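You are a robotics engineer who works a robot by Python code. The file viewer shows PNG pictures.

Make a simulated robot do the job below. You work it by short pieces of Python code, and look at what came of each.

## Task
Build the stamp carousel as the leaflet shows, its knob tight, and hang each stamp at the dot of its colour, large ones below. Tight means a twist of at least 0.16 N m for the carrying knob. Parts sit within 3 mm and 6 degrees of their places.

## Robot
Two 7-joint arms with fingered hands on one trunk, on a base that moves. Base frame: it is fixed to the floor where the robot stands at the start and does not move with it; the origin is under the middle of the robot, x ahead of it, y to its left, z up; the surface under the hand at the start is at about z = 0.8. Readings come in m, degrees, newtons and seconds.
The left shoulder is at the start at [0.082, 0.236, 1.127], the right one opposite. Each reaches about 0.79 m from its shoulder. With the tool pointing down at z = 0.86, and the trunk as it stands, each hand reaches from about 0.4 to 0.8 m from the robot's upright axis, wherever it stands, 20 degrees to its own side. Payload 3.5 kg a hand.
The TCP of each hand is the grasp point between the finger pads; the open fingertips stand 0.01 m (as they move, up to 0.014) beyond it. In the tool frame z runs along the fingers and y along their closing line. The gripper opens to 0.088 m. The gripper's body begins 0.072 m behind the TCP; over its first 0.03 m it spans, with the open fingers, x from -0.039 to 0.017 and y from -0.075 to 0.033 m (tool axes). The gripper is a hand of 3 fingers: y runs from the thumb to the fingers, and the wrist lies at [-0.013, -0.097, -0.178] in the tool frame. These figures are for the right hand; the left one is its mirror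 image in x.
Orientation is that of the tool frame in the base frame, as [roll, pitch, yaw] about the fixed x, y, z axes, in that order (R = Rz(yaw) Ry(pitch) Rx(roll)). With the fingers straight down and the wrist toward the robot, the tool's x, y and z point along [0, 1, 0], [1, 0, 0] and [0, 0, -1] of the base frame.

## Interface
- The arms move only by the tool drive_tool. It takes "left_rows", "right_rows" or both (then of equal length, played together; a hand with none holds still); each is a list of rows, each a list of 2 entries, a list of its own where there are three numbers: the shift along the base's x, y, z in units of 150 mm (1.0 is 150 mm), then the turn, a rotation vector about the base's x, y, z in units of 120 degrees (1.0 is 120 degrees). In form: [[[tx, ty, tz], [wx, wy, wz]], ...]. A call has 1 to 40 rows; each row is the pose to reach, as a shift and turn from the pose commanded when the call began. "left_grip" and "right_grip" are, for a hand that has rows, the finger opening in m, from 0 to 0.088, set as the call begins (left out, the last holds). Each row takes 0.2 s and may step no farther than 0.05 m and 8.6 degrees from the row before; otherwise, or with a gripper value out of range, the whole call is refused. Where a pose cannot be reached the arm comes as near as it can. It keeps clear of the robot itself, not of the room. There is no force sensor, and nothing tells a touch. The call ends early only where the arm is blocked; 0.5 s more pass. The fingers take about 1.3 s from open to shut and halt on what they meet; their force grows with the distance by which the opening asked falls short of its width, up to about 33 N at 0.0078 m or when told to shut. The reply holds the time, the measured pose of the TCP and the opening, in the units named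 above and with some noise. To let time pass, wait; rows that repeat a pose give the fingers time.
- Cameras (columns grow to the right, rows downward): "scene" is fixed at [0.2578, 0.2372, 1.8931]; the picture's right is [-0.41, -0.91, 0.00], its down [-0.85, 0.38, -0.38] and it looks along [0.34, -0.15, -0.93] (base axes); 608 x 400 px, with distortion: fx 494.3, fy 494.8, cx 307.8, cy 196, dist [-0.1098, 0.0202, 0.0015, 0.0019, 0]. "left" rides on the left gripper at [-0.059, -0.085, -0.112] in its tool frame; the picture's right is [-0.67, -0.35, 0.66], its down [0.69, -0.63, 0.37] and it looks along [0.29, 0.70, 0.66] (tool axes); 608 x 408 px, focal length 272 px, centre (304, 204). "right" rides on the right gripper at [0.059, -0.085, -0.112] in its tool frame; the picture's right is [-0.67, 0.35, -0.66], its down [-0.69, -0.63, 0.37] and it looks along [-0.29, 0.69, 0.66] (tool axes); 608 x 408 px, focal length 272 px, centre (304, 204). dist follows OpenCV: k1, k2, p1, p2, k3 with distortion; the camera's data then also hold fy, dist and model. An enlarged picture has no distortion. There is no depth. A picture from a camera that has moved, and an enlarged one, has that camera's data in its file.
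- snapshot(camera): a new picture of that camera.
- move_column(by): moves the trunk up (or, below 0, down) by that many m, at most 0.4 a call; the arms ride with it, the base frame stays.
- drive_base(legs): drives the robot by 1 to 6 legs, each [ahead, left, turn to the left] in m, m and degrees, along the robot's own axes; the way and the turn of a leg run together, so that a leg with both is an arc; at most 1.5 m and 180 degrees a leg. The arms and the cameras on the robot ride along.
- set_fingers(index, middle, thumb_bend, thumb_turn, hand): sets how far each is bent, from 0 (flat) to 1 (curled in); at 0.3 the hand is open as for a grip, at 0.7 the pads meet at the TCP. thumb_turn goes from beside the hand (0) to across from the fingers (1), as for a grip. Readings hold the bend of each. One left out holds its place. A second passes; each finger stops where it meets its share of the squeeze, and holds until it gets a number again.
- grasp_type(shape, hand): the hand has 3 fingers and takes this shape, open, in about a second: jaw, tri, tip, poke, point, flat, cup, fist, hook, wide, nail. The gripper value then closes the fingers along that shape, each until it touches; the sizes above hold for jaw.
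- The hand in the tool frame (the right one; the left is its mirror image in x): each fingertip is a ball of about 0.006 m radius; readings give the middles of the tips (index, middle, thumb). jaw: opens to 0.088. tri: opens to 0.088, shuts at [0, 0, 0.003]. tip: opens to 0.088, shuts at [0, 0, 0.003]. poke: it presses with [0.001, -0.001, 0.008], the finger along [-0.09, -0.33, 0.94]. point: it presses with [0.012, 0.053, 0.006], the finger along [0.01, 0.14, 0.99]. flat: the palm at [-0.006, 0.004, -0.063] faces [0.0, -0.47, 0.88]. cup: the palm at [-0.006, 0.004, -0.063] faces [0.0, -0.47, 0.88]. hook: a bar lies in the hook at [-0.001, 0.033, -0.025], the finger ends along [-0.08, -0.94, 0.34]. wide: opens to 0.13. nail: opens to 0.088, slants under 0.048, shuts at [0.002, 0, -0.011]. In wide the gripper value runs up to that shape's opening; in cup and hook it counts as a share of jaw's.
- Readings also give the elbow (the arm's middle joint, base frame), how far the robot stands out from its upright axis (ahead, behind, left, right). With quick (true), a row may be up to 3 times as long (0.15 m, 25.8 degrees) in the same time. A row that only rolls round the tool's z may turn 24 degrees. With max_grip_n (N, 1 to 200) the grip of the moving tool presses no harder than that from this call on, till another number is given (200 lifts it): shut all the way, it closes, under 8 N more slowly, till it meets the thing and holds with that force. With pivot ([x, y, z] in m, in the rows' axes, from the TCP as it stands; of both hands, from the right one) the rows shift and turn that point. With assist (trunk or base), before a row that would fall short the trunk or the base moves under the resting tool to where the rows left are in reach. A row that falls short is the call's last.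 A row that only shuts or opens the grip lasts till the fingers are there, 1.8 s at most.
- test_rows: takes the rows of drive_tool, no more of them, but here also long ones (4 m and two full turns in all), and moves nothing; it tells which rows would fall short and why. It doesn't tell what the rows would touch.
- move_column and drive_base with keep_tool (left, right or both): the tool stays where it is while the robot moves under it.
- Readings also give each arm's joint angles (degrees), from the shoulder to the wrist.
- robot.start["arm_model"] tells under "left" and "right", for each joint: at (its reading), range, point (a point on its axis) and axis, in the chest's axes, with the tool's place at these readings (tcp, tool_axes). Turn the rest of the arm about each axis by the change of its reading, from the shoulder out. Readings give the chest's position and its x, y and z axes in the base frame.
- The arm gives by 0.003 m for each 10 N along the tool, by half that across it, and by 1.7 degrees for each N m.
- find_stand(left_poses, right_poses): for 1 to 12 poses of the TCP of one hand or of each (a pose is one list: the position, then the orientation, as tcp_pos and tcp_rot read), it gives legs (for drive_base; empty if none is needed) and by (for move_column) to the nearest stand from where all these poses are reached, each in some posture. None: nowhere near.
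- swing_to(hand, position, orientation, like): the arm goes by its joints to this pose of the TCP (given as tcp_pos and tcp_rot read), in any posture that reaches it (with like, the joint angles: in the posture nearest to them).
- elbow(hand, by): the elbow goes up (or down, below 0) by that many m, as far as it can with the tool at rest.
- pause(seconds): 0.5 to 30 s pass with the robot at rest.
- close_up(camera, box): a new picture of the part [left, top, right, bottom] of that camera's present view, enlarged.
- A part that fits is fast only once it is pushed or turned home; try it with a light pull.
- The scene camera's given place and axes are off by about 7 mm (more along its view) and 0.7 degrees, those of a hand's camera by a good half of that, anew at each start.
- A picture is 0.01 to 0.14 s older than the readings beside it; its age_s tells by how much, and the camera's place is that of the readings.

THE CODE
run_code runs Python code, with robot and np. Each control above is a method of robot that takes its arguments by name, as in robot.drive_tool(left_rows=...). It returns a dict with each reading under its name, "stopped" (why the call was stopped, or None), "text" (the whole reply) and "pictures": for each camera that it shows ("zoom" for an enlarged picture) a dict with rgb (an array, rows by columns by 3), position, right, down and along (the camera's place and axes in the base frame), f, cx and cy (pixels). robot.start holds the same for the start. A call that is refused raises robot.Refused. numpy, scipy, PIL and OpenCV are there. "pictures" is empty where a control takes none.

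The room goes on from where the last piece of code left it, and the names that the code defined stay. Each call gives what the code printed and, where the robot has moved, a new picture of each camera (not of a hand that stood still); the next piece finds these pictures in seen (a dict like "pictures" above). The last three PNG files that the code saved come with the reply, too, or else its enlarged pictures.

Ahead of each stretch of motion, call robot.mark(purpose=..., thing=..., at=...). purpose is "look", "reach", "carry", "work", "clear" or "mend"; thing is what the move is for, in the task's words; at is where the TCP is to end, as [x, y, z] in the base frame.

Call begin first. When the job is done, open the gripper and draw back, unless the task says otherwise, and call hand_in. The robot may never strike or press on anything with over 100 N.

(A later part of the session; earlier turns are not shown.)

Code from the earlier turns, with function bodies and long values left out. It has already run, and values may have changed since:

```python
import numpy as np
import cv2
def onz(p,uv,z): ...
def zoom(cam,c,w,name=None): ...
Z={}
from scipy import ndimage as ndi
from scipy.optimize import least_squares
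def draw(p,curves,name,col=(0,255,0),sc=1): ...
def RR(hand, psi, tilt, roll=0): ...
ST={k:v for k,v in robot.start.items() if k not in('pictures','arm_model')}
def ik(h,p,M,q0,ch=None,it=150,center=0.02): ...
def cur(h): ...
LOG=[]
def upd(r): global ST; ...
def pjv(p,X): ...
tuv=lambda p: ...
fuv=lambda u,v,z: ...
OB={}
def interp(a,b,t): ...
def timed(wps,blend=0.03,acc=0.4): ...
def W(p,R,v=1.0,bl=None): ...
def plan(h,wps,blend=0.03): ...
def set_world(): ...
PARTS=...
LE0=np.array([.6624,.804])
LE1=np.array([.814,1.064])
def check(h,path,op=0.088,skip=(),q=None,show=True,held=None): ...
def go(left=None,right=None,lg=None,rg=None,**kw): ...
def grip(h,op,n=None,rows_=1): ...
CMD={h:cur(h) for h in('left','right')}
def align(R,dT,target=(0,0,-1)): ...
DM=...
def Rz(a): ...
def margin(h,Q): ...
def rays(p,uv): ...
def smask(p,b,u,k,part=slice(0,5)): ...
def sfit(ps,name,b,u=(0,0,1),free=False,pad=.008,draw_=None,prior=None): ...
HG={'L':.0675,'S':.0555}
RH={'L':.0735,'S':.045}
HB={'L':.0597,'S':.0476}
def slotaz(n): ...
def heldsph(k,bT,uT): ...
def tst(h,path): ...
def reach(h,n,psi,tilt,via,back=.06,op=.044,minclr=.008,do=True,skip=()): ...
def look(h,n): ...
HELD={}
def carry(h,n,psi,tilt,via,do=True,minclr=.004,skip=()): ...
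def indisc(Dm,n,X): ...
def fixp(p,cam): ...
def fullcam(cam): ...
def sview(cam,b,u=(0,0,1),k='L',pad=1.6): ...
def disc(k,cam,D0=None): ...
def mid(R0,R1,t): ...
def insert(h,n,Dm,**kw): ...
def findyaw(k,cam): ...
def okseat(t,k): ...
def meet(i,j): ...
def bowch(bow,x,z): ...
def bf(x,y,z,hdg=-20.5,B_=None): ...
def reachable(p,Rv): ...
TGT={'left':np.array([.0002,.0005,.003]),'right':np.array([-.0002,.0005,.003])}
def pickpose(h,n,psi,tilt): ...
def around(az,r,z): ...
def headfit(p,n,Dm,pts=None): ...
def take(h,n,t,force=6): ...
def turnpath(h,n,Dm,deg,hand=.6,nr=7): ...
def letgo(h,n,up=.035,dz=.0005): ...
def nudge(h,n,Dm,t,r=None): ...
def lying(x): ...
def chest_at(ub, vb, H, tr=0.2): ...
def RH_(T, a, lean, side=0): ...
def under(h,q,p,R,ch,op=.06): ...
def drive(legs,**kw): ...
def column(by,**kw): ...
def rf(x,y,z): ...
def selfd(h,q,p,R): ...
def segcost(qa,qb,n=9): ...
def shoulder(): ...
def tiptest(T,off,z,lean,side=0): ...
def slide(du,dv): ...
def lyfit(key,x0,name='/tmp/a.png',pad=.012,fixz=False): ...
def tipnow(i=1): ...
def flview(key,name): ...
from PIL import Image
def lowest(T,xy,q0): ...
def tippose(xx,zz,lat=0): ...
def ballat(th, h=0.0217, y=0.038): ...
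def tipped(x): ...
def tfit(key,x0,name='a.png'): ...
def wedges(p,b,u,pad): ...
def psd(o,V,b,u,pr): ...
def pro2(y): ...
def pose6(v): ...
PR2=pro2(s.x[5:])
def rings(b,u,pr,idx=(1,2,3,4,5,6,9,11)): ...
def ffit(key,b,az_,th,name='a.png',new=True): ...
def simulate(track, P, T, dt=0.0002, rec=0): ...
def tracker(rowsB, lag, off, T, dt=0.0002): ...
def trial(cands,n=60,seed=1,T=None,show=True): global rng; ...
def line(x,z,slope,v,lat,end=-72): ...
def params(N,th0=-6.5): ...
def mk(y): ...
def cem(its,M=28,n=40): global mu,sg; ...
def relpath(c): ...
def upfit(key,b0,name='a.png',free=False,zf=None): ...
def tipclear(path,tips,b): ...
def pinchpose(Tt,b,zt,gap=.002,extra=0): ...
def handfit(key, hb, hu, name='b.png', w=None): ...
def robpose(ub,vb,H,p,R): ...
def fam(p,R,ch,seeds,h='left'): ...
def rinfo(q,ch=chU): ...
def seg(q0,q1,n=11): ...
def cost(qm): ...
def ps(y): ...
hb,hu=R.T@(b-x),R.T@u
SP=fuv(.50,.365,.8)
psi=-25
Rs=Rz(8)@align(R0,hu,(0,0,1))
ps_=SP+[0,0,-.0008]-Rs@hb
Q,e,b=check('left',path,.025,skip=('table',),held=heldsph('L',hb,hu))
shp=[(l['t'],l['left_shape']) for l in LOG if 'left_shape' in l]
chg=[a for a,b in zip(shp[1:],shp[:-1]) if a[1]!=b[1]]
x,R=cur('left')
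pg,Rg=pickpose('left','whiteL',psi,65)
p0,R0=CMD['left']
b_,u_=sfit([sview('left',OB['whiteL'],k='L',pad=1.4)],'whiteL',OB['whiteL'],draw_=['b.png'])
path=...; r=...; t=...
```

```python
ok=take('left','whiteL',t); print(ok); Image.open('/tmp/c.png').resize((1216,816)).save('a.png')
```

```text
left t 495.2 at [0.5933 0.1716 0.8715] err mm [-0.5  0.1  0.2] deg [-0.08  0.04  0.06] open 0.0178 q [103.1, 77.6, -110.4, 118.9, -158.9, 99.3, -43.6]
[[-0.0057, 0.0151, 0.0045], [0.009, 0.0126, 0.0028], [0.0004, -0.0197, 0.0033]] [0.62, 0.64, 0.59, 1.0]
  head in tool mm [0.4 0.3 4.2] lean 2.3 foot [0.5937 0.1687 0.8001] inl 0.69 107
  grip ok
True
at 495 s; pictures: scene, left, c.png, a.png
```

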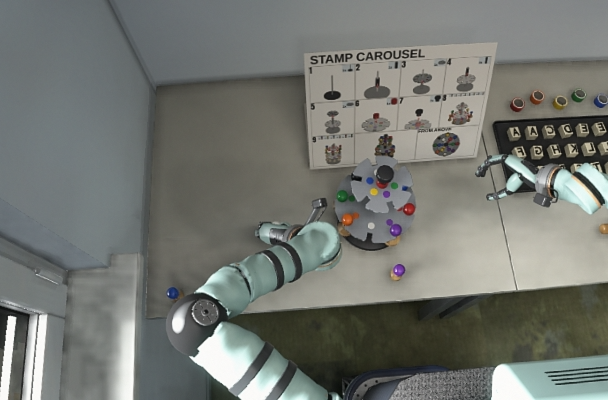

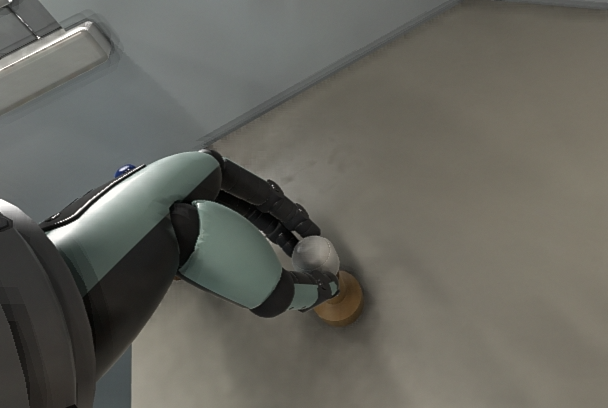

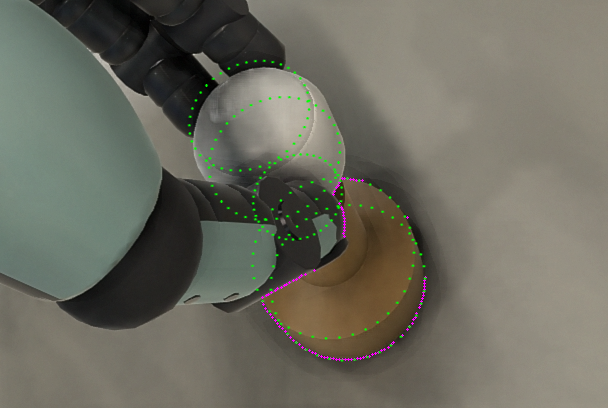

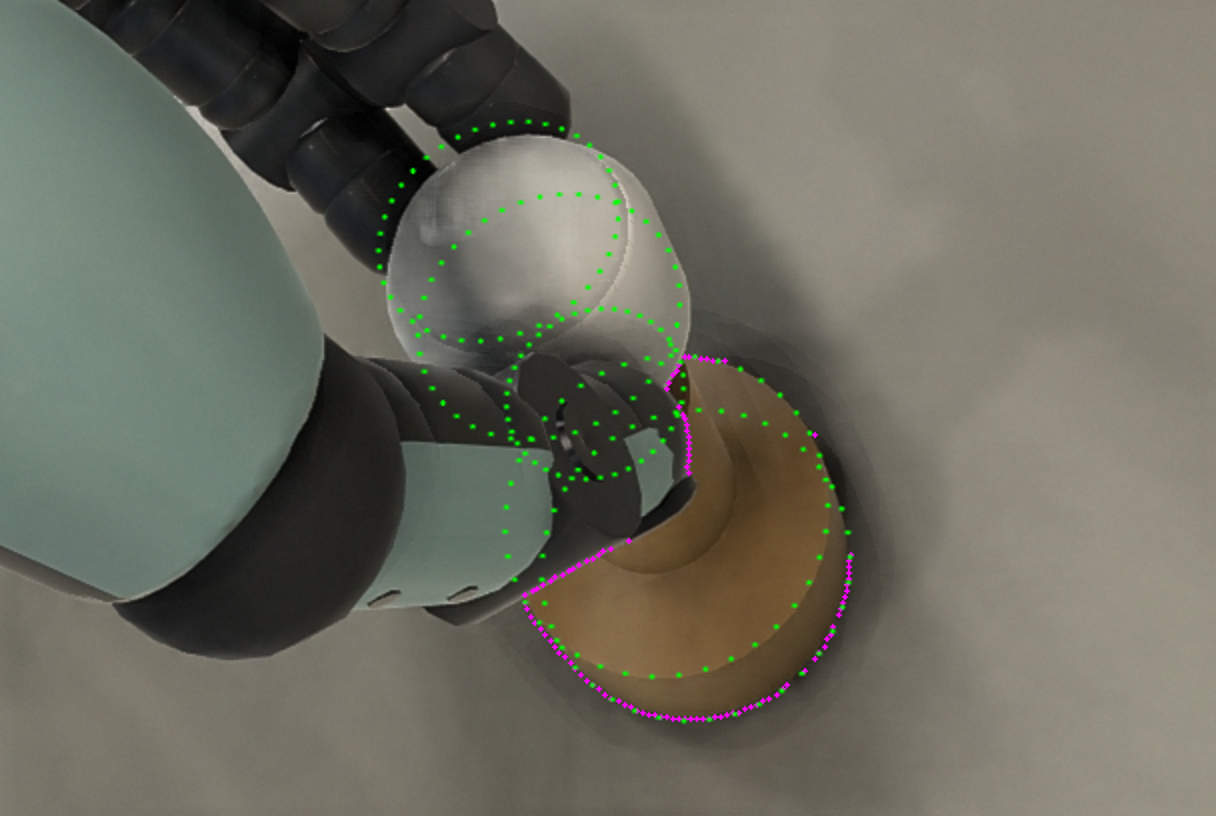

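```python
def PRk(k):
    P=np.array([[0,0],[.017,0],[.017,.003],[.018,.003],[.018,.0157],[.009,.0208],[.009,.0443],[.0044,.0477],[.0044,.0606],[.0126,.0606],[.0126,.070],[.0116,.0735],[.0099,.0765],[.006,.078],[0,.0784]])
    if k=='S': P[1:5,0]-=.0046; P[6:,1]-=.012
    return P
def gedges(p,b,u,k,rad):
    im=cv2.GaussianBlur(p['rgb'].astype(np.float32),(0,0),1.0); m=smask(p,b,u,k)>0; g=ndi.gaussian_filter(m.astype(float),2.5); gy,gx=np.gradient(g); px=p['f']/np.linalg.norm(b+u*.04-p['position']); ts=np.arange(-rad*px,rad*px,.5); pts=[]
    for c in cv2.findContours(m.astype(np.uint8),cv2.RETR_EXTERNAL,cv2.CHAIN_APPROX_NONE)[0]:
        for x,y in c[::max(1,int(px*.0009)),0]:
            n_=-np.array([gx[y,x],gy[y,x]]); n_/=np.linalg.norm(n_)+1e-9
            if not(12<x<m.shape[1]-12 and 12<y<m.shape[0]-12): continue
            pr=np.log(8+np.array([ndi.map_coordinates(im[...,j],[y+ts*n_[1],x+ts*n_[0]],order=1,mode='nearest') for j in range(3)]).T); gr=np.linalg.norm(np.gradient(pr,axis=0),axis=1); j=int(np.argmax(gr[2:-2]))+2
            ins=np.exp(pr[max(0,j-7)])-8
            if gr[j]>.012 and ins.max()>48 and not(ins[1]>ins[0]*1.12 and ins[2]>ins[0]*1.05 and ins[2]>.8*ins[1] and ins[2]<ins[1]*1.05): pts.append([x+.5+ts[j]*n_[0],y+.5+ts[j]*n_[1]])
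    return np.array(pts).reshape(-1,2)
def inh2(h,n,name='a.png',upright=False):
    k=n[-1]; x,R=cur(h); bT,uT=HELD[h]; cT=bT+uT*HG[k]; c0=cT.copy(); p=sview(h,x+R@bT,R@uT,k,1.4); pr=PRk(k)
    for rad,fs in ((.003,1.),(.002,.4),(.001,.2)):
        u=R@uT; e=gedges(p,x+R@cT-u*HG[k],u,k,rad); o,V=rays(p,e); e1=np.cross(uT,[0,1,0]); e1/=np.linalg.norm(e1); e2=np.cross(uT,e1)
        def un(y): v=uT+y[3]*e1+y[4]*e2; return cT+y[:3],v/np.linalg.norm(v)
        def res(y):
            cc,v=un(y); return np.r_[psd(o,V,x+R@(cc-v*HG[k]),R@v,pr)*1000,np.tile((cc-c0)*1000*[.02,.1,.02],30),np.tile((R@v)[:2]*(8 if upright else 0),30)]
        s=least_squares(res,np.zeros(5),x_scale=[.001]*3+[.03]*2,loss='cauchy',f_scale=fs,max_nfev=25); cT,uT=un(s.x)
    u=R@uT; b=x+R@cT-u*HG[k]; HELD[h]=(cT-uT*HG[k],uT); q=dict(p); q['rgb']=(255*np.clip(p['rgb']/255*1.3,0,1)).astype(np.uint8)
    for a in e: cv2.circle(q['rgb'],(int(a[0]),int(a[1])),1,(255,0,255),-1)
    if name: draw(q,rings(b,u,pr,(1,4,6,9,12)),name)
    print('  head in tool mm',np.round(cT*1000,1),'lean %.1f'%np.degrees(np.arccos(u[2])),'foot',np.round(b,4),'inl %.2f'%np.mean(np.abs(s.fun[:len(e)])<.3),len(e)); return b,u
x,R=cur('left'); uT=R[2].copy(); HELD['left']=(np.array([0,-.001,.0035])-uT*HG['L'],uT)
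inh2('left','whiteL','b.png',upright=True)
p0,R0=CMD['left']
ok=carry('left','whiteL',psi,65,lambda ph,Rh,e:[W(p0+[0,0,.03],R0,.6,.02),W(ph+e*.045+[0,0,.002],Rh,.9,.025)])
if ok:
    Dm=disc('L','left'); b,u=inh2('left','whiteL'); Dr=disc('L','right')
    for Dx in (Dm,Dr):
        if Dx is not None: print(np.round(indisc(Dx,'whiteL',b+u*HB['L'])*1000,1))
```

```text
head in tool mm [ 0.3 -1.5  4.9] lean 0.2 foot [0.5941 0.1693 0.7994] inl 0.85 150
left rows 9 ikerr 0.0000 0.0 q end [ 118.   49. -107.  128. -145.  122.  -27.] max step 7.0
  q min [ 104.   49. -111.  119. -158.   99.  -46.] max [ 118.   79. -105.  137. -145.  127.  -25.]
  clear [('big', (0.008, 8, 28)), ('small', (0.026, 3, 16)), ('base', (0.028, 8, 26)), ('orangeL_f', (0.037, 8, 26)), ('purpleL_f', (0.037, 8, 26))]
left rows 1 ikerr 0.0000 0.0 q end [ 118.   47. -107.  120. -144.  119.  -30.] max step 0
  q min [ 118.   47. -107.  120. -144.  119.  -30.] max [ 118.   47. -107.  120. -144.  119.  -30.]
  clear [('purpleL', (0.012, 0, 2)), ('orangeL', (0.013, 0, 0)), ('small', (0.032, 0, 10)), ('orangeL_f', (0.049, 0, 1)), ('purpleL_f', (0.05, 0, 2))]
   every row is in reach
left t 498.3 at [0.4592 0.0186 0.9187] err mm [0.7 0.6 0. ] deg [-0.14  0.17  0.06] open 0.0155 q [118.9, 49.0, -106.7, 128.3, -144.7, 122.1, -26.8]
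['red', 'green', 'orange', 'white'] res 0.15 centre [ 0.5441 -0.0452  0.9006] yaw 143.4 normal [0.0046 0.004  1.    ] tilt 0.35
  head in tool mm [ 0.5 -0.5  5.3] lean 0.5 foot [0.4607 0.0168 0.8462] inl 0.82 142
['yellow', 'orange', 'white'] res 0.15 centre [ 0.5448 -0.0455  0.9024] yaw 143.6 normal [ 0.0033 -0.0038  1.    ] tilt 0.29
[104.3  -0.5   5.2]
[105.1  -0.5   3. ]
at 498 s; pictures: scene, left, b.png, a.png
```

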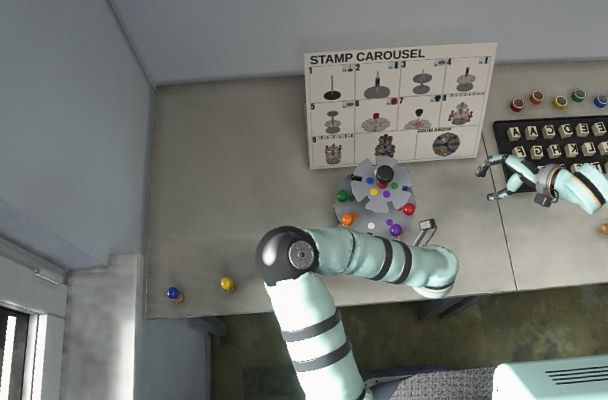

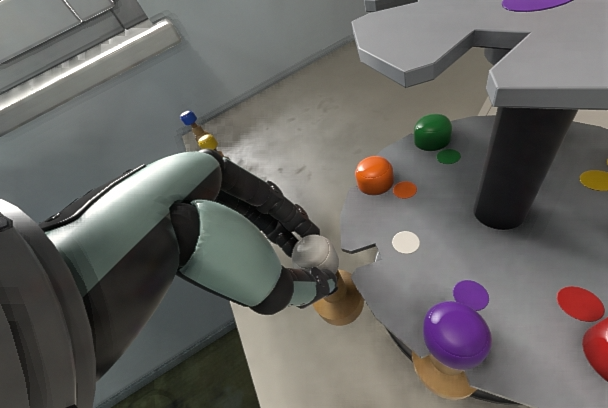

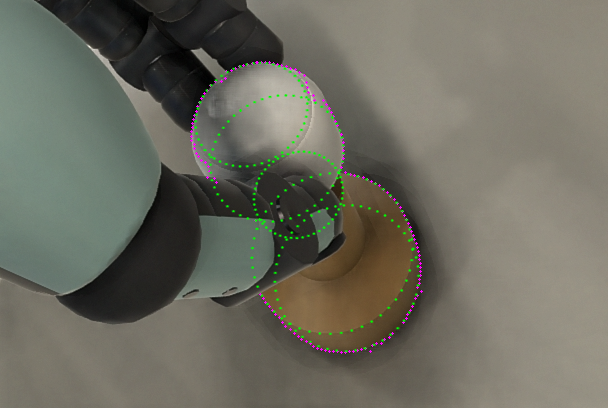

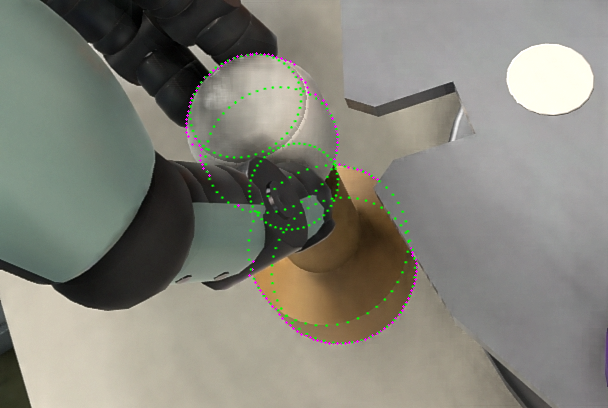

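```python
Dm,t=insert('left','whiteL',Dm,zend=.002)
b,u=inh2('left','whiteL'); t=indisc(Dm,'whiteL',b+u*HB['L']); print(np.round(t*1000,1),okseat(t,'L'))
```

```text
left rows 3 ikerr 0.0000 0.0 q end [ 119.   46. -109.  121. -142.  117.  -29.] max step 4.0
  q min [ 119.   46. -109.  121. -144.  117.  -29.] max [ 119.   48. -108.  126. -142.  120.  -28.]
  clear [('purpleL', (0.012, 2, 2)), ('orangeL', (0.015, 2, 0)), ('small', (0.034, 2, 11)), ('orangeL_f', (0.047, 2, 1)), ('purpleL_f', (0.047, 2, 2))]
left t 499.4 at [0.4838 0.0011 0.9156] err mm [0.8 1.9 0.2] deg [-0.21 -0.01  0.2 ] open 0.0156 q [118.1, 46.9, -107.0, 121.0, -144.1, 119.6, -30.2]
['blue', 'yellow', 'green', 'orange'] res 0.24 centre [ 0.5441 -0.0446  0.9014] yaw 143.4 normal [0.0007 0.0053 1.    ] tilt 0.30
  head underside in slot frame mm [73.8 -0.5  1.6]
  head in tool mm [ 0.2 -0.4  6. ] lean 3.9 foot [ 0.4825 -0.0035  0.8428] inl 0.73 75
[73.4 -0.2  1.1] True
at 499 s; pictures: scene, left, a.png, a.png
```

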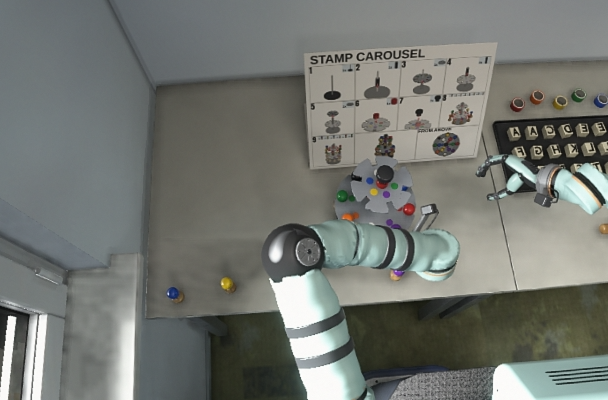

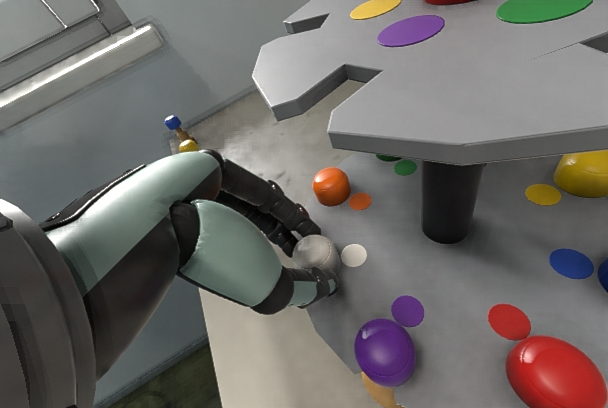

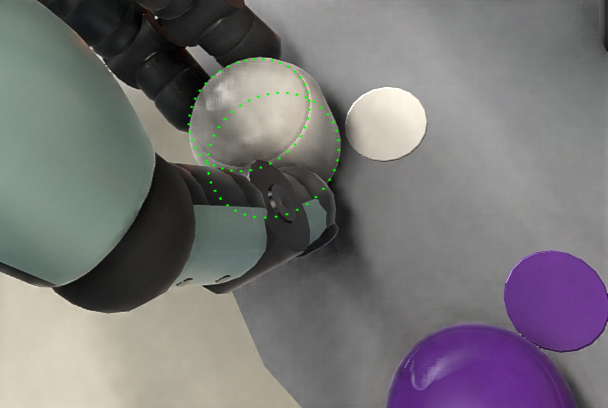

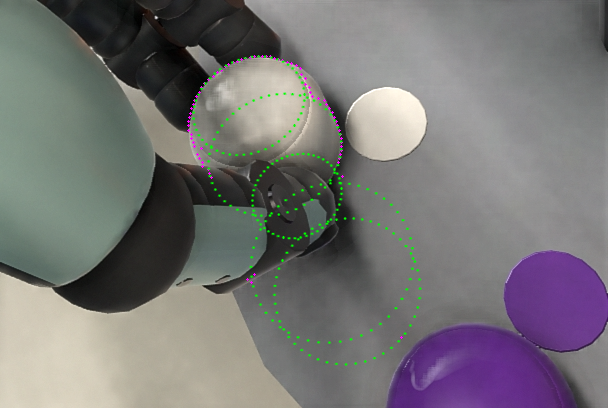

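```python
Ds=disc('S','left'); print(Ds is not None)
print([k for k in Z]); print(DM['small'])
for k,p in Z.items():
    if isinstance(p,dict) and 'position' in p:
        c=tuv(p['position'])
        if c[0]>.62: print(k,np.round(c,3),np.round(tuv(p['along']),2),round(p['f']))
print(LE0,LE1)
```

```text
disc out of view
False
['s_sl1', 's_sl2', 'r_post', 'l_sl1', 'l_sl2', 'r_sl1', 's_big', 'l_big', 'r_big', 's_small', 'l_small', 'r_small', 's_post', 'r_base', 'l_base', 'r_orange', 'r_green', 'l_yS', 'l_gw', 'l_po', 'l_red', 'l_leaf', 'l1_post', 'l1_small', 'l1_top', 's1_leafL', 'r1_leafL', 'r1_leafR', 's1_leafR', 's0_full', 'l0_full', 'r0_full', 'l2_leaf', 'r2_leaf', 'l2_small', 'l2_sl', 'l2_sl2', 'l3_behind', 'l3_sl2', 'l4', 'l5', 's5', 'r6', 'l6', 'r6_leaf', 'l6_leaf', 'r6_discs', 'r7', 'l7', 'r8', 'l8', 'r9', 'l10_big', 'l10_small', 'l10_h', 'l10_h2', 'r10', 'l11', 'r11', 'l12', 'r12', 'l13', 'r13', 'l13d', 'l14', 'r14', 'r15', 'r16', 'r17', 'l18', 'r18', 's18', 's19', 'l19', 'r19', 'r20', 'r21', 'r22', 's22', 'l22', 's23', 'r23', 'r24', 'r25', 'r26', 's26', 'l26', 'r27', 'l28', 'l28_leaf', 'l29', 'r30', 'l30', 's30', 'r31', 'r33_col', 'r33_knob', 's33', 's_col', 's_knob', 'l34', 'r34', 'r35', 'r36', 'l37', 'r37', 'l38', 'r38', 'l39', 'r39', 'r40', 'l40', 's_edge', 'l41', 'l42', 'r43', 'l43', 'r44', 'l44', 'r44b', 'r45', 'l45', 'r46', 'l46', 'r47', 'l47', 'r48', 'l48', 'l49', 'r49', 'r50', 'r51', 'r52_0', 'r52_1', 'r53', 'l53', 'r54', 'l54', 'r55', 'l55', 'r56', 'l56', 'r57', 'l57', 'r58', 'l58', 'l59', 'r60', 'l60', 'r_yL', 'r_pS', 'r_oL', 'l61', 'disc', 's_floor', 'blk', 'r_nb', 's_sh', 'fl1', 'fl2', 'fl2b', 'fl3', 'fl3b', 'fl4', 'fl5', 'fl6', 'fl6b', 'fl7', 'fl8', 'fl9', 'fl10', 'fl11', 'fl12', 'fl13', 'fl14', 'fl15', 'fl16', 'fl17', 'fl18', 'fl19', 'fl20', 'fl21',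 'fl22', 'fl23']
{'r': 0.02444494108440998, 'cols': ['purple', 'green', 'red', 'white', 'blue', 'yellow']}
l3_behind [0.767 0.356 1.013] [ 0.75  0.07 -0.66] 827
l3_sl2 [0.767 0.356 1.013] [ 0.75  0.07 -0.66] 1102
l4 [0.788 0.315 0.967] [ 0.75  0.07 -0.66] 1102
l5 [0.629 0.366 1.238] [ 0.75 -0.01 -0.66] 1102
l18 [0.622 0.381 0.993] [ 0.21  0.65 -0.73] 551
l19 [0.663 0.406 0.99 ] [ 0.02  0.43 -0.9 ] 501
[0.6624 0.804 ] [0.814 1.064]
at 499 s; pictures: none, as the robot has not moved
```

```python
def br(p,g=1.5): return (255*np.clip(p['rgb']/255*g,0,1)).astype(np.uint8)[:400]
Image.fromarray(np.r_[np.c_[br(Z['l3_behind']).transpose(0,2,1),br(Z['l4']).transpose(0,2,1)].transpose(0,2,1),np.c_[br(Z['l5']).transpose(0,2,1),br(Z['s0_full'],1).transpose(0,2,1)].transpose(0,2,1)]).save('a.png')
z=zoom('scene',(400,70),260); Image.fromarray(z['rgb']).resize((1216,800)).save('z.png')
```

```text
at 499 s; pictures: a.png, z.png
```

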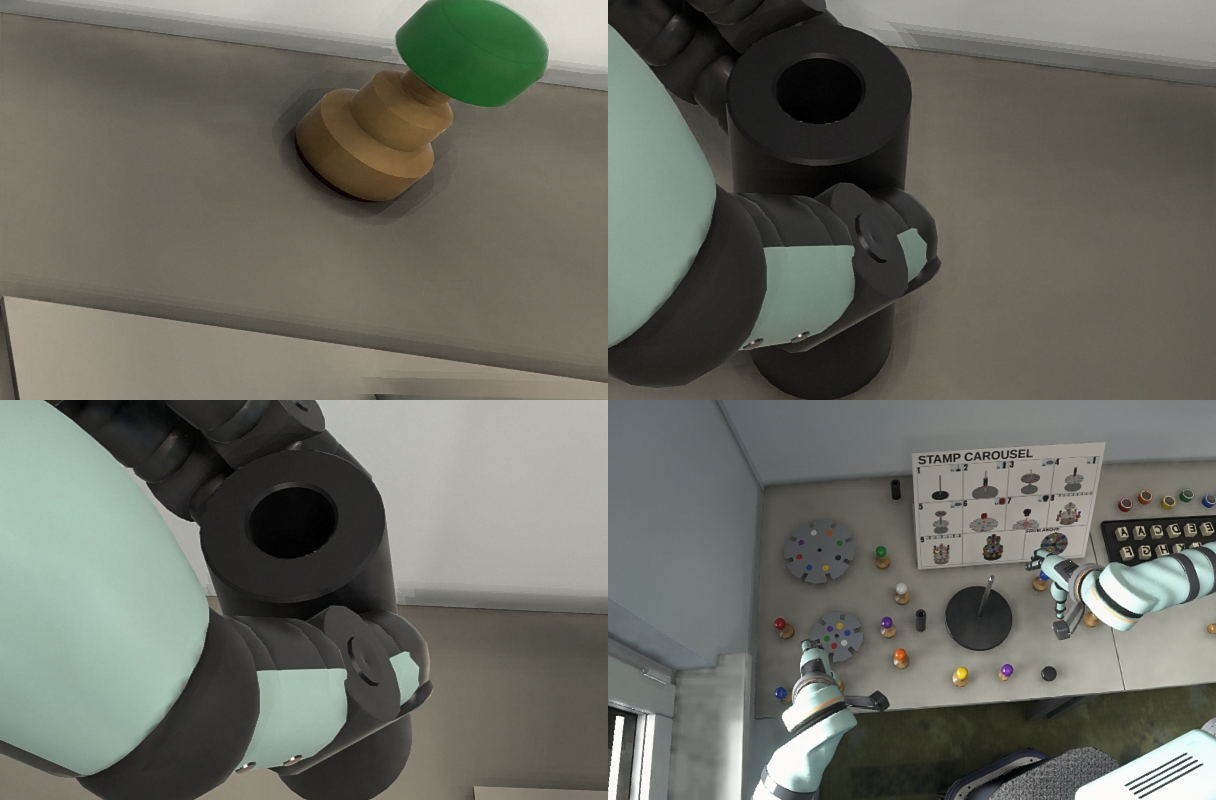

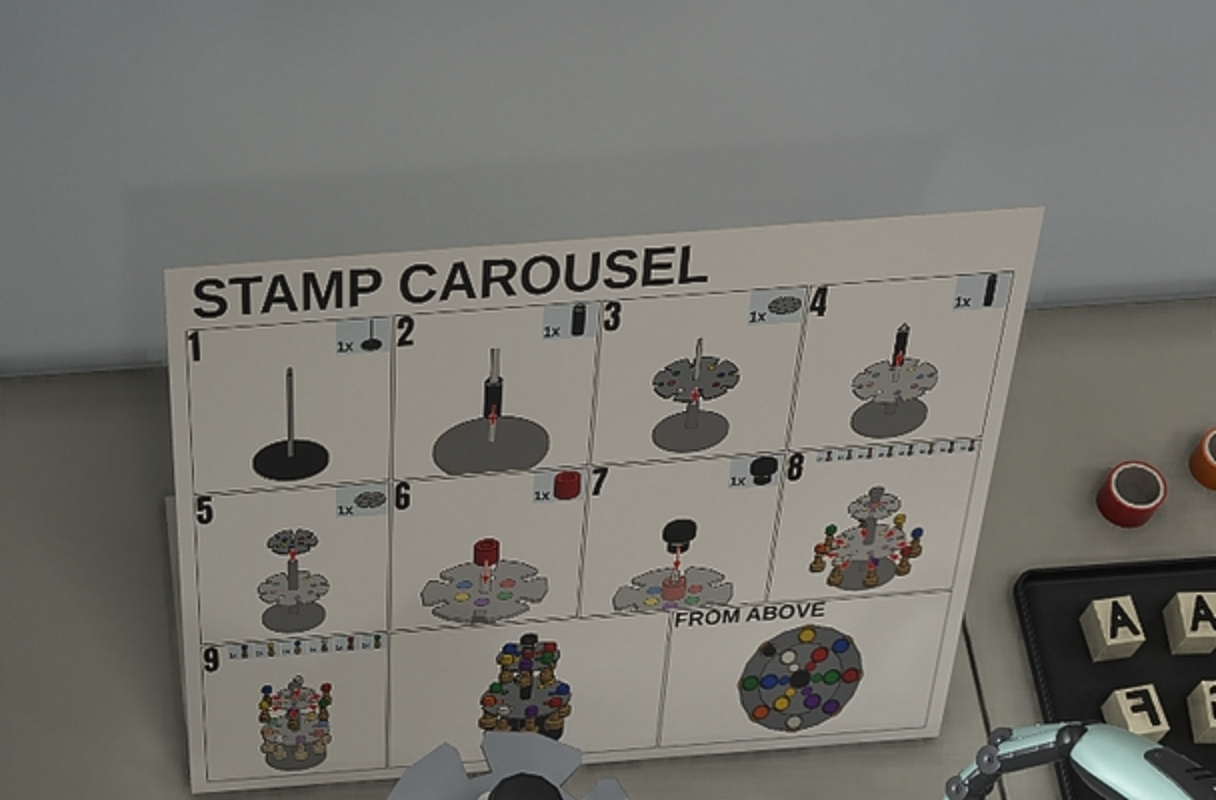

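```python
print(PARTS)
Ds=findyaw('S','scene'); print(slotaz('purpleS'),slotaz('yellowS'),slotaz('blueS'))
qn=np.array(ST['left_joint angles'])
def option(n,psiP,tilt,psiH,az=None,h='left',q0=None):
    az=slotaz(n) if az is None else az; q0=qn if q0 is None else q0
    pg,Rg=pickpose(h,n,psiP,tilt); q,e,ea,P=ik(h,pg,Rg,q0,it=120,center=.004); _,_,b=check(h,[(pg,Rg)],.044,skip=(n,'table'),q=q,show=False); m=margin(h,q[None]).min()
    Rh=RR(h,psiH,tilt); pi=around(az,.045,1.025); q2,e2,ea2,P=ik(h,pi,Rh,q0,it=120,center=.004); _,_,b2=check(h,[(pi,Rh)],.04,skip=(n,'small'),q=q2,show=False)
    print(n,psiP,tilt,np.round(q),'e %.3f m %.0f'%(e,m),b[0],'| hang',psiH,np.round(q2),'e %.3f m %.0f'%(e2,margin(h,q2[None]).min()),b2[0])
for p_ in (-30,-20,-10): option('purpleS',p_,65,p_)
for p_,h_ in ((-30,-35),(-10,-45),(20,-60),(-100,-90)): option('yellowS',p_,65,h_)
for p_,t_,h_ in ((-100,65,-120),(0,65,-100),(30,65,-110),(60,65,-120),(60,55,-120),(75,55,-120)): option('blueS',p_,t_,h_)
```

```text
{'post': (np.float64(0.545), np.float64(-0.0468), 0.801, np.float64(1.046), 0.005), 'base': (np.float64(0.545), np.float64(-0.0468), 0.801, 0.817, 0.079), 'sl2': (np.float64(0.545), np.float64(-0.0468), 0.817, 0.876, 0.012), 'big': (np.float64(0.545), np.float64(-0.0468), 0.897, 0.903, 0.089), 'sl1': (np.float64(0.545), np.float64(-0.0468), 0.902, 0.992, 0.012), 'small': (np.float64(0.545), np.float64(-0.0468), 1.0105, 1.0145, 0.061), 'collar': (np.float64(0.545), np.float64(-0.0468), 1.0145, 1.034, 0.012), 'tool': (0.27, -0.57, 0.8, 0.83, 0.04), 'knob': (np.float64(0.545), np.float64(-0.0468), 1.035, 1.066, 0.017)}
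score 3.8 yaw 172
['purple', 'green', 'blue', 'yellow'] res 0.02 centre [ 0.5437 -0.0456  1.0158] yaw 172.7 normal [-0.0036  0.0021  1.    ] tilt 0.24
172.71808601565897 112.71808601565897 52.71808601565897
purpleS -30 65 [ 122.   27. -115.  124. -135.  108.   -6.] e 0.000 m 20 ('big', (0.043, 0, 3)) | hang -30 [ 136.   47. -109.  113. -129.  113.  -44.] e 0.000 m 31 ('knob', (0.015, 0, 0))
purpleS -20 65 [ 120.   26. -113.  119. -130.  112.   -4.] e 0.000 m 25 ('big', (0.048, 0, 3)) | hang -20 [ 136.   43. -110.  107. -125.  118.  -41.] e 0.000 m 34 ('knob', (0.02, 0, 0))
purpleS -10 65 [ 119.   25. -111.  114. -125.  115.   -2.] e 0.000 m 30 ('big', (0.053, 0, 3)) | hang -10 [ 136.   40. -112.  101. -121.  122.  -38.] e 0.000 m 34 ('knob', (0.024, 0, 0))
yellowS -30 65 [ 127.  110. -146.  129. -163.   77.  -52.] e 0.012 m 1 ('blueS', (0.066, 0, 4)) | hang -35 [ 134.   57. -110.  117. -134.  109.  -50.] e 0.000 m 27 ('knob', (0.016, 0, 2))
yellowS -10 65 [ 122.   97. -145.  130. -163.   93.  -31.] e 0.000 m 1 ('blueS', (0.071, 0, 3)) | hang -45 [ 132.   62. -108.  121. -137.  104.  -55.] e 0.000 m 23 ('knob', (0.02, 0, 2))
yellowS 20 65 [ 104.   88. -120.  120. -148.  113.  -24.] e 0.000 m 16 ('blueS', (0.075, 0, 0)) | hang -60 [ 128.   69. -104.  125. -140.   94.  -64.] e 0.000 m 19 ('knob', (0.026, 0, 2))
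yellowS -100 65 [ 129.  128. -146.  113.  -85.   26. -171.] e 0.009 m 1 ('sill', (0.014, 0, 15)) | hang -90 [ 119.   82.  -97.  126. -132.   67.  -89.] e 0.000 m 18 ('knob', (0.015, 0, 0))
blueS -100 65 [ 125.  125. -146.  102.  -81.   21. -171.] e 0.045 m 1 ('lwall', (-0.054, 0, 15)) | hang -120 [ 113.   81.  -96.  105.  -89.   44. -146.] e 0.000 m 26 ('knob', (0.026, 0, 2))
blueS 0 65 [  89.  109. -110.  116. -157.   85.  -43.] e 0.000 m 7 ('sill', (-0.009, 0, 3)) | hang -100 [ 116.   80.  -98.  113. -117.   53. -107.] e 0.000 m 31 ('knob', (0.018, 0, 2))
blueS 30 65 [  95.   98. -114.  104. -146.  106.  -34.] e 0.000 m 18 ('sill', (-0.009, 0, 3)) | hang -110 [ 115.   81.  -98.  109. -104.   46. -124.] e 0.000 m 35 ('knob', (0.022, 0, 2))
blueS 60 65 [  96.   87. -115.   85. -130.  117.  -27.] e 0.000 m 32 ('sill', (-0.002, 0, 0)) | hang -120 [ 113.   81.  -96.  105.  -89.   44. -146.] e 0.000 m 26 ('knob', (0.026, 0, 2))
blueS 60 55 [  98.   85. -119.   89. -135.  117.  -16.] e 0.000 m 28 ('sill', (-0.001, 0, 0)) | hang -120 [ 105.   83.  -90.  103.  -76.   39. -152.] e 0.000 m 20 ('knob', (0.026, 0, 2))
blueS 75 55 [  95.   80. -117.   77. -128.  124.  -16.] e 0.000 m 30 ('sill', (0.003, 0, 16)) | hang -120 [ 105.   83.  -90.  103.  -76.   39. -152.] e 0.000 m 20 ('knob', (0.026, 0, 2))
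at 499 s; pictures: 1350_zoom.png, 1351_zoom.png
```

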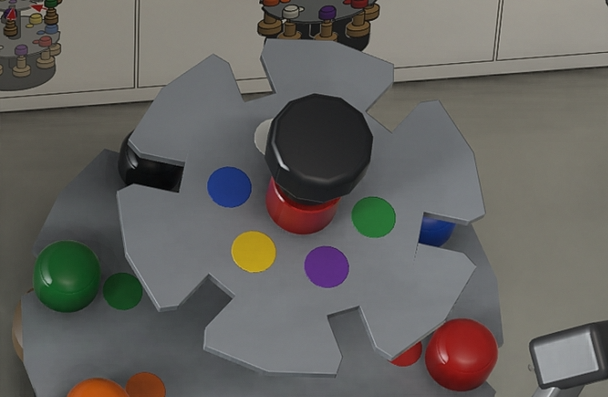

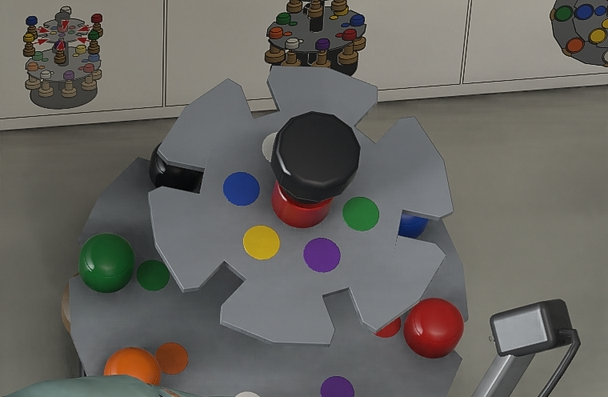

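```python
HELD_white=HELD['left']
w=letgo('left','whiteL')
pg,Rg=pickpose('left','purpleS',-15,65)
t=reach('left','purpleS',-15,65,[w,W(around(168,.145,.945),mid(w[1],Rg,.6) if False else interp(w[:2],(pg,Rg),.6)[1],.9,.025)],back=.045,skip=('whiteL',),minclr=.006)
print(t); Image.open('/tmp/a.png').save('a.png')
```

```text
left t 501.2 at [0.4836 0.0006 0.9151] err mm [ 0.6  1.4 -0.8] deg [-0.17 -0.14  0.04] open 0.0395 q [118.1, 46.8, -107.0, 121.1, -144.2, 119.6, -30.1]
left rows 8 ikerr 0.0000 0.0 q end [ 115.   27. -107.  117. -135.  122.   -8.] max step 7.0
  q min [ 115.   27. -108.  117. -143.  119.  -30.] max [ 124.   48. -102.  126. -133.  128.   -8.]
  clear [('big', (0.008, 0, 1)), ('purpleL', (0.013, 0, 2)), ('orangeL', (0.018, 0, 0)), ('small', (0.033, 0, 10)), ('table', (0.046, 7, 1))]
   every row is in reach
left t 503.1 at [ 0.3984 -0.0392  0.859 ] err mm [ 0.8 -2.1 -0.3] deg [0.03 0.1  0.1 ] open 0.043 q [111.8, 28.0, -103.5, 116.6, -140.7, 129.0, -12.2]
purpleS foot [ 0.3974 -0.0375  0.8   ] up [0. 0. 1.] n 184 inl 0.38
head in tool [2.4 1.4 1.7]
[0.0024 0.0014 0.0017]
at 503 s; pictures: scene, left, a.png, a.png
```

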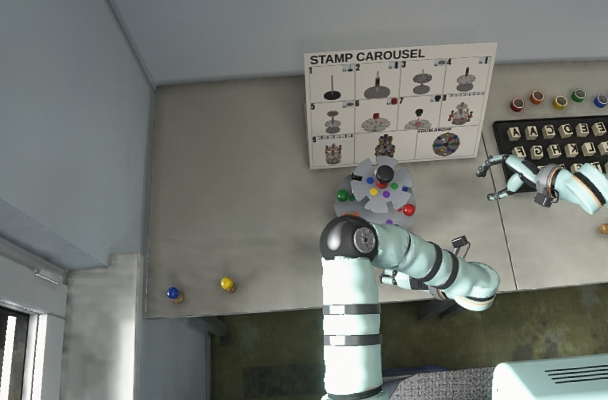

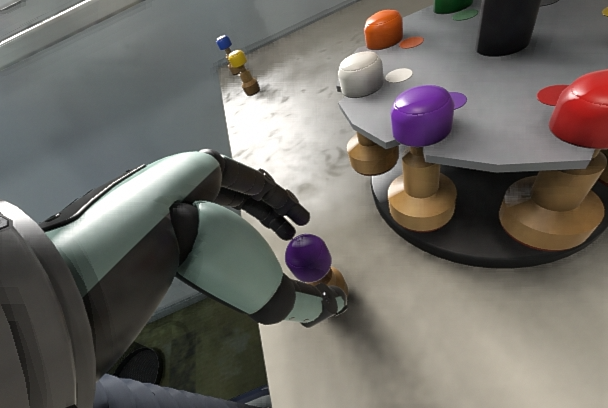

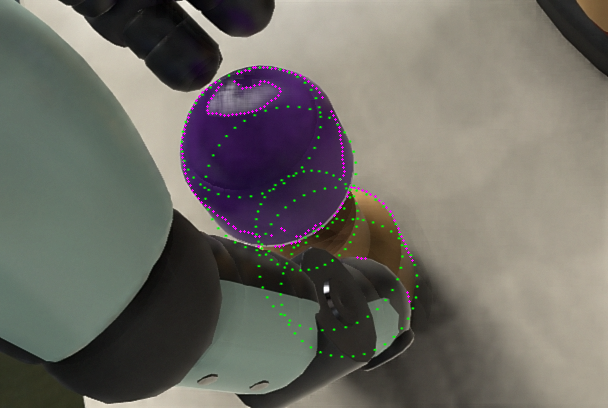

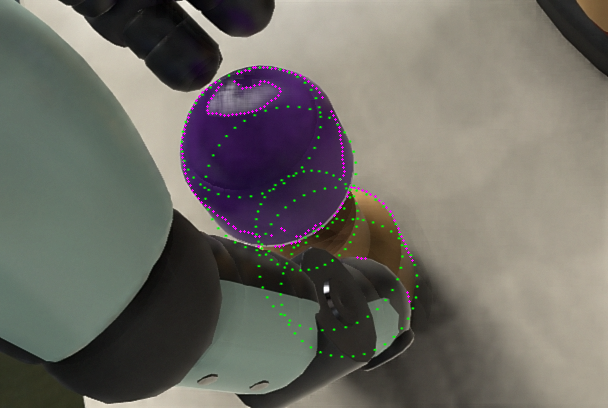

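```python
def look(h,n,name='a.png',b0=None):
    k=n[-1]; b=np.array(OB[n] if b0 is None else b0,float); u=np.array([0,0,1.]); p=sview(h,b,u,k,1.5); pr=PRk(k)
    try: b=sfit([p],n,b)[0]
    except Exception as ex: print(ex)
    for rad,fs in ((.003,1.),(.002,.4),(.001,.2)):
        e=gedges(p,b,u,k,rad); o,V=rays(p,e)
        s=least_squares(lambda y:np.r_[psd(o,V,y,u,pr)*1000,np.full(30,(y[2]-.7995)*400)],b,x_scale=[.001]*3,loss='cauchy',f_scale=fs,max_nfev=25); b=s.x
    q=dict(p); q['rgb']=(255*np.clip(p['rgb']/255*1.3,0,1)).astype(np.uint8)
    for a in e: cv2.circle(q['rgb'],(int(a[0]),int(a[1])),1,(255,0,255),-1)
    draw(q,rings(b,u,pr,(1,4,6,9,12)),name); x,R=cur(h); t=(b+[0,0,HG[k]+.001]-x)@R; OB[n]=np.r_[b[:2],.8]
    print('foot',np.round(b,4),'inl %.2f'%np.mean(np.abs(s.fun[:len(e)])<.3),len(e),'head in tool',np.round(t*1000,1)); return t
def take(h,n,t,force=6):
    sg=1 if h=='left' else -1; tg=np.array([.0006*sg,0,.0035])
    for i in range(2):
        d=np.array(t)-tg
        if abs(d[0])<(.001,.0013)[i] and abs(d[1])<.0025 and abs(d[2])<(.0017,.0022)[i]: break
        p0,R0=CMD[h]; go(**{h:[(p0+R0@d*.9,R0)],h[0]+'g':.035},max_grip_n=force); t=look(h,n)
    grip(h,0.0,force); OB.pop(n); set_world(); x,R=cur(h); uT=R[2].copy(); c=np.array([t[0],-.0005,t[2]])-uT*.001; HELD[h]=(c-uT*HG[n[-1]],uT); inh2(h,n,'b.png')
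    c=HELD[h][0]+HELD[h][1]*HG[n[-1]]; ok=-.0018<c[0]*sg<.0026 and ST[h+'_opening']>.013; print('  grip ok' if ok else '  GRIP DOUBTFUL'); return ok
t=look('left','purpleS')
```

```text
purpleS foot [ 0.3974 -0.0374  0.8   ] up [0. 0. 1.] n 157 inl 0.43
foot [ 0.3974 -0.0373  0.7994] inl 0.62 131 head in tool [2.6 1.6 2.2]
at 503 s; pictures: a.png
```

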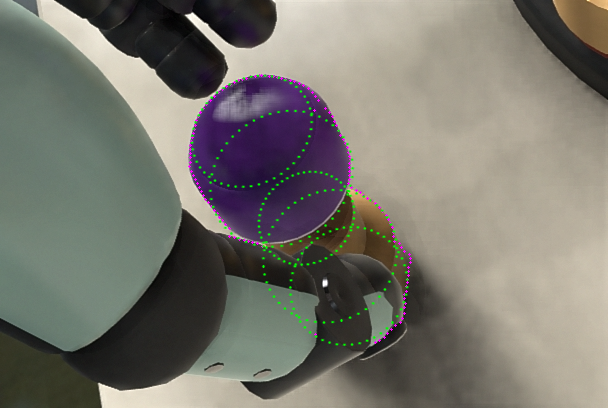

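```python
ok=take('left','purpleS',t)
if ok:
    p0,R0=CMD['left']
    ok=carry('left','purpleS',-15,65,lambda ph,Rh,e:[W(p0+[0,0,.04],R0,.7,.02),W(np.r_[p0[:2],ph[2]-.02]+e*.0,Rh,1,.03),W(ph+e*.025,Rh,.8,.015)])
    if ok:
        Dm=disc('S','left'); b,u=inh2('left','purpleS')
        if Dm is not None: print(np.round(indisc(Dm,'purpleS',b+u*HB['S'])*1000,1))
```

```text
left t 503.8 at [ 0.3962 -0.0371  0.8578] err mm [ 0.2 -1.9 -1.8] deg [-0.06  0.12  0.16] open 0.0392 q [111.7, 28.1, -103.4, 117.3, -140.8, 129.1, -11.7]
purpleS foot [ 0.3968 -0.0383  0.8   ] up [0. 0. 1.] n 119 inl 0.55
foot [ 0.3968 -0.0374  0.7993] inl 0.52 140 head in tool [ 0.2 -0.1  2.1]
left t 505.1 at [ 0.3963 -0.0371  0.8578] err mm [ 0.3 -1.9 -1.8] deg [-0.06  0.12  0.16] open 0.0204 q [111.7, 28.1, -103.4, 117.3, -140.8, 129.1, -11.7]
[[-0.0054, 0.015, 0.0031], [0.0088, 0.015, 0.0032], [-0.0002, -0.0187, 0.0019]] [0.62, 0.62, 0.6, 1.0]
  head in tool mm [1.3 0.1 4. ] lean 0.5 foot [ 0.3972 -0.0371  0.7981] inl 0.83 111
  grip ok
left rows 8 ikerr 0.0000 0.0 q end [ 137.   43. -106.  110. -124.  126.  -38.] max step 6.0
  q min [ 113.   29. -106.  110. -139.  126.  -38.] max [ 137.   43.  -99.  121. -123.  131.  -12.]
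  clear [('small', (0.009, 7, 28)), ('purpleL_f', (0.045, 1, 26)), ('purpleL', (0.046, 7, 26)), ('big', (0.046, 1, 0)), ('knob', (0.049, 7, 0))]
left rows 1 ikerr 0.0000 0.0 q end [ 136.   42. -109.  104. -125.  123.  -42.] max step 0
  q min [ 136.   42. -109.  104. -125.  123.  -42.] max [ 136.   42. -109.  104. -125.  123.  -42.]
  clear [('knob', (0.022, 0, 0)), ('collar', (0.026, 0, 0)), ('post', (0.033, 0, 0)), ('sl1', (0.044, 0, 0)), ('whiteL', (0.097, 0, 1))]
   every row is in reach
left t 507.2 at [ 0.4659 -0.0359  1.0298] err mm [-1.3  0.9 -1.1] deg [ 0.29 -0.09 -0.  ] open 0.0186 q [132.3, 43.3, -101.8, 110.1, -130.2, 131.8, -40.7]
['purple', 'green', 'red', 'yellow'] res 0.06 centre [ 0.5425 -0.0461  1.0132] yaw 171.7 normal [-0.0016 -0.001   1.    ] tilt 0.11
  head in tool mm [1.5 0.7 4.1] lean 1.5 foot [ 0.4678 -0.0356  0.97  ] inl 0.86 111
[76.7  0.2  4.4]
at 507 s; pictures: scene, left, b.png, a.png
```

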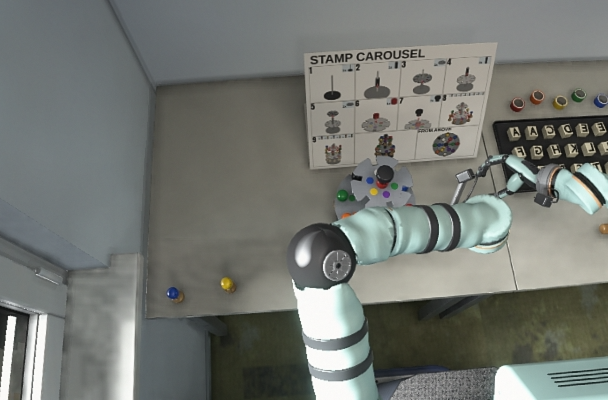

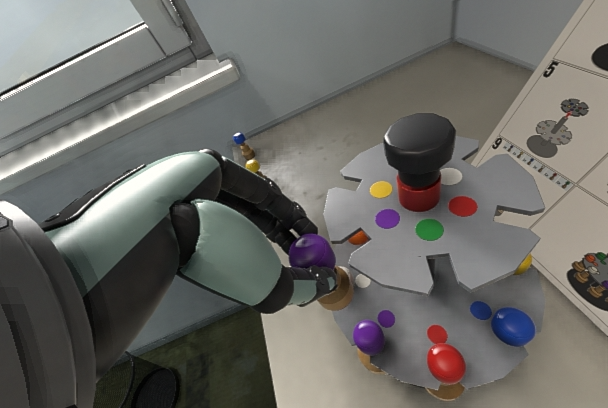

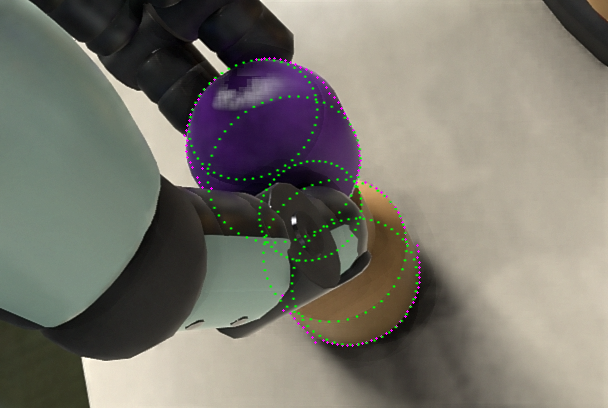

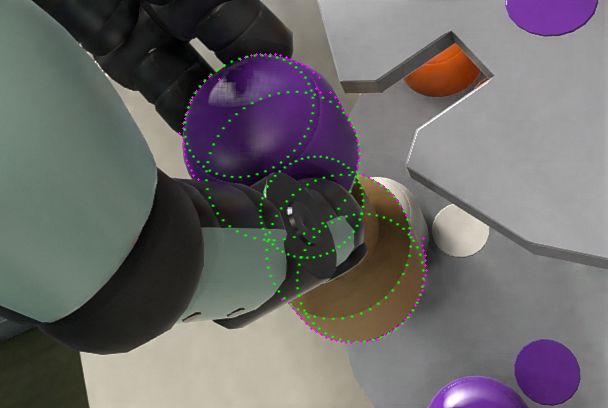

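```python
x,R=cur('left'); p=sview('left',b,u,'S',1.4)
cs=[indisc(Dm,'purpleS',onz(p,uv,Dm[0][2])) for uv in [(452,32),(494,75),(380,78),(416,130),(342,81),(407,162)]]; print(np.round(np.array(cs)*1000,1))
rb=np.mean([cs[0][0],cs[1][0]])
if abs(rb-.0405)<.0015:
    RH['S']=round(rb+.0046,4); print(RH)
    Dm,t=insert('left','purpleS',Dm,zend=.002); print(okseat(t,'S')); Image.open('/tmp/a.png').save('a.png')
```

```text
[[40.5 -5.6  0.1]
 [40.4  5.4  0.1]
 [54.8 -6.1  0.1]
 [55.7  5.6  0.1]
 [60.1 -9.8  0.1]
 [60.   9.2  0.1]]
{'L': 0.0735, 'S': np.float64(0.045)}
left rows 3 ikerr 0.0000 0.0 q end [ 132.   42. -105.  103. -128.  127.  -45.] max step 3.0
  q min [ 132.   42. -105.  103. -129.  127.  -45.] max [ 132.   43. -103.  107. -128.  130.  -43.]
  clear [('knob', (0.023, 2, 0)), ('collar', (0.027, 2, 0)), ('post', (0.034, 2, 0)), ('sl1', (0.043, 2, 0)), ('whiteL', (0.095, 2, 1))]
left t 508.1 at [ 0.4997 -0.041   1.0285] err mm [ 0.9  0.2 -0. ] deg [-0.04  0.13  0.13] open 0.0186 q [131.3, 42.9, -103.9, 103.3, -130.1, 129.0, -45.8]
['purple', 'green', 'red', 'yellow'] res 0.04 centre [ 0.5449 -0.0461  1.0139] yaw 172.0 normal [0.0003 0.0018 1.    ] tilt 0.11
  head underside in slot frame mm [45.2  0.7  2.3]
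True
at 508 s; pictures: scene, left, a.png, a.png
```

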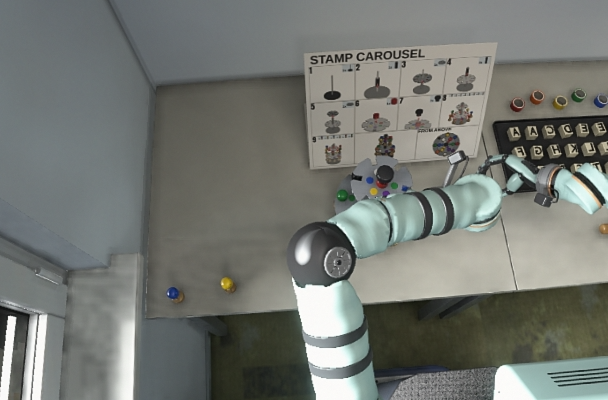

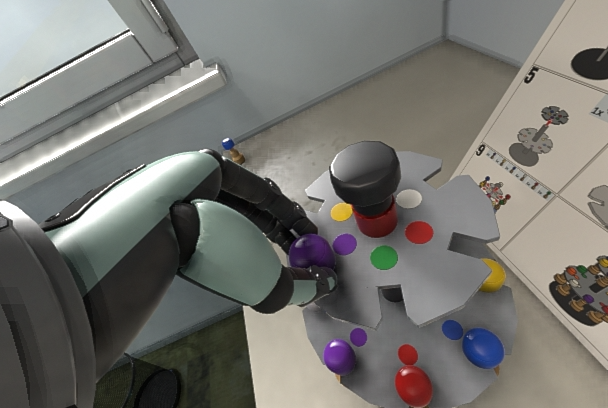

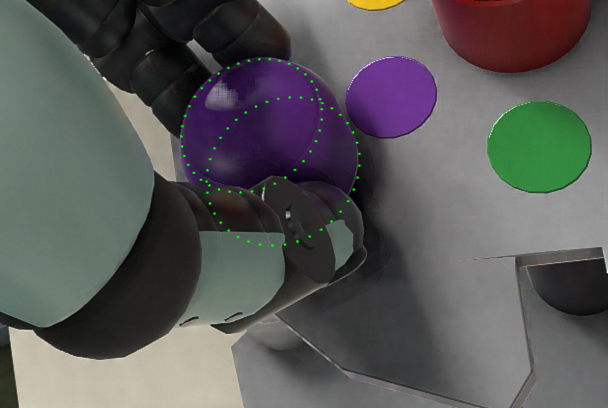

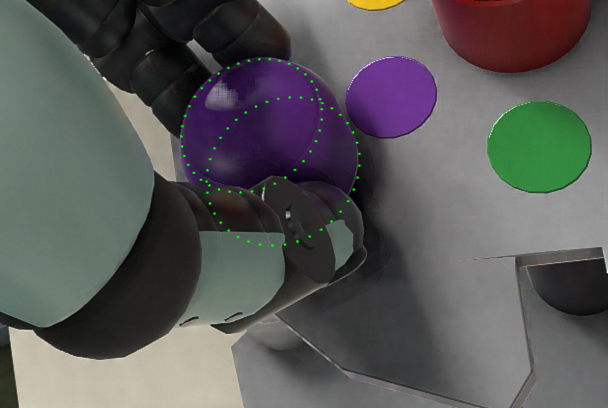

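```python
w=letgo('left','purpleS')
pg,Rg=pickpose('left','yellowS',15,65)
t=reach('left','yellowS',15,65,[w,W([.455,.08,1.06],interp(w[:2],(pg,Rg),.3)[1],1,.05),W([.48,.26,.98],Rg,1,.05)],back=.05,skip=('purpleS',),minclr=.005)
```

```text
left t 509.7 at [ 0.4997 -0.0409  1.0288] err mm [ 0.9  0.3 -0.2] deg [-0.   -0.09 -0.03] open 0.0385 q [131.3, 43.0, -103.9, 103.4, -130.2, 128.9, -45.7]
left rows 14 ikerr 0.0000 0.0 q end [ 109.   88. -127.  121. -149.  107.  -22.] max step 8.0
  q min [ 109.   43. -130.  103. -149.  107.  -47.] max [ 139.   92. -104.  133. -126.  133.  -22.]
  clear [('small', (0.009, 0, 1)), ('knob', (0.025, 0, 0)), ('collar', (0.03, 0, 0)), ('post', (0.037, 0, 0)), ('table', (0.046, 13, 1))]
   every row is in reach
left t 513.5 at [0.525  0.3181 0.8601] err mm [1.9 0.9 0.8] deg [-0.05  0.19  0.  ] open 0.0432 q [110.0, 88.9, -126.4, 122.1, -149.1, 109.1, -23.8]
yellowS foot [0.525  0.3188 0.8   ] up [0. 0. 1.] n 162 inl 0.44
foot [0.5251 0.3186 0.7993] inl 0.60 131 head in tool [1.6 0.5 3.9]
at 514 s; pictures: scene, left, a.png
```

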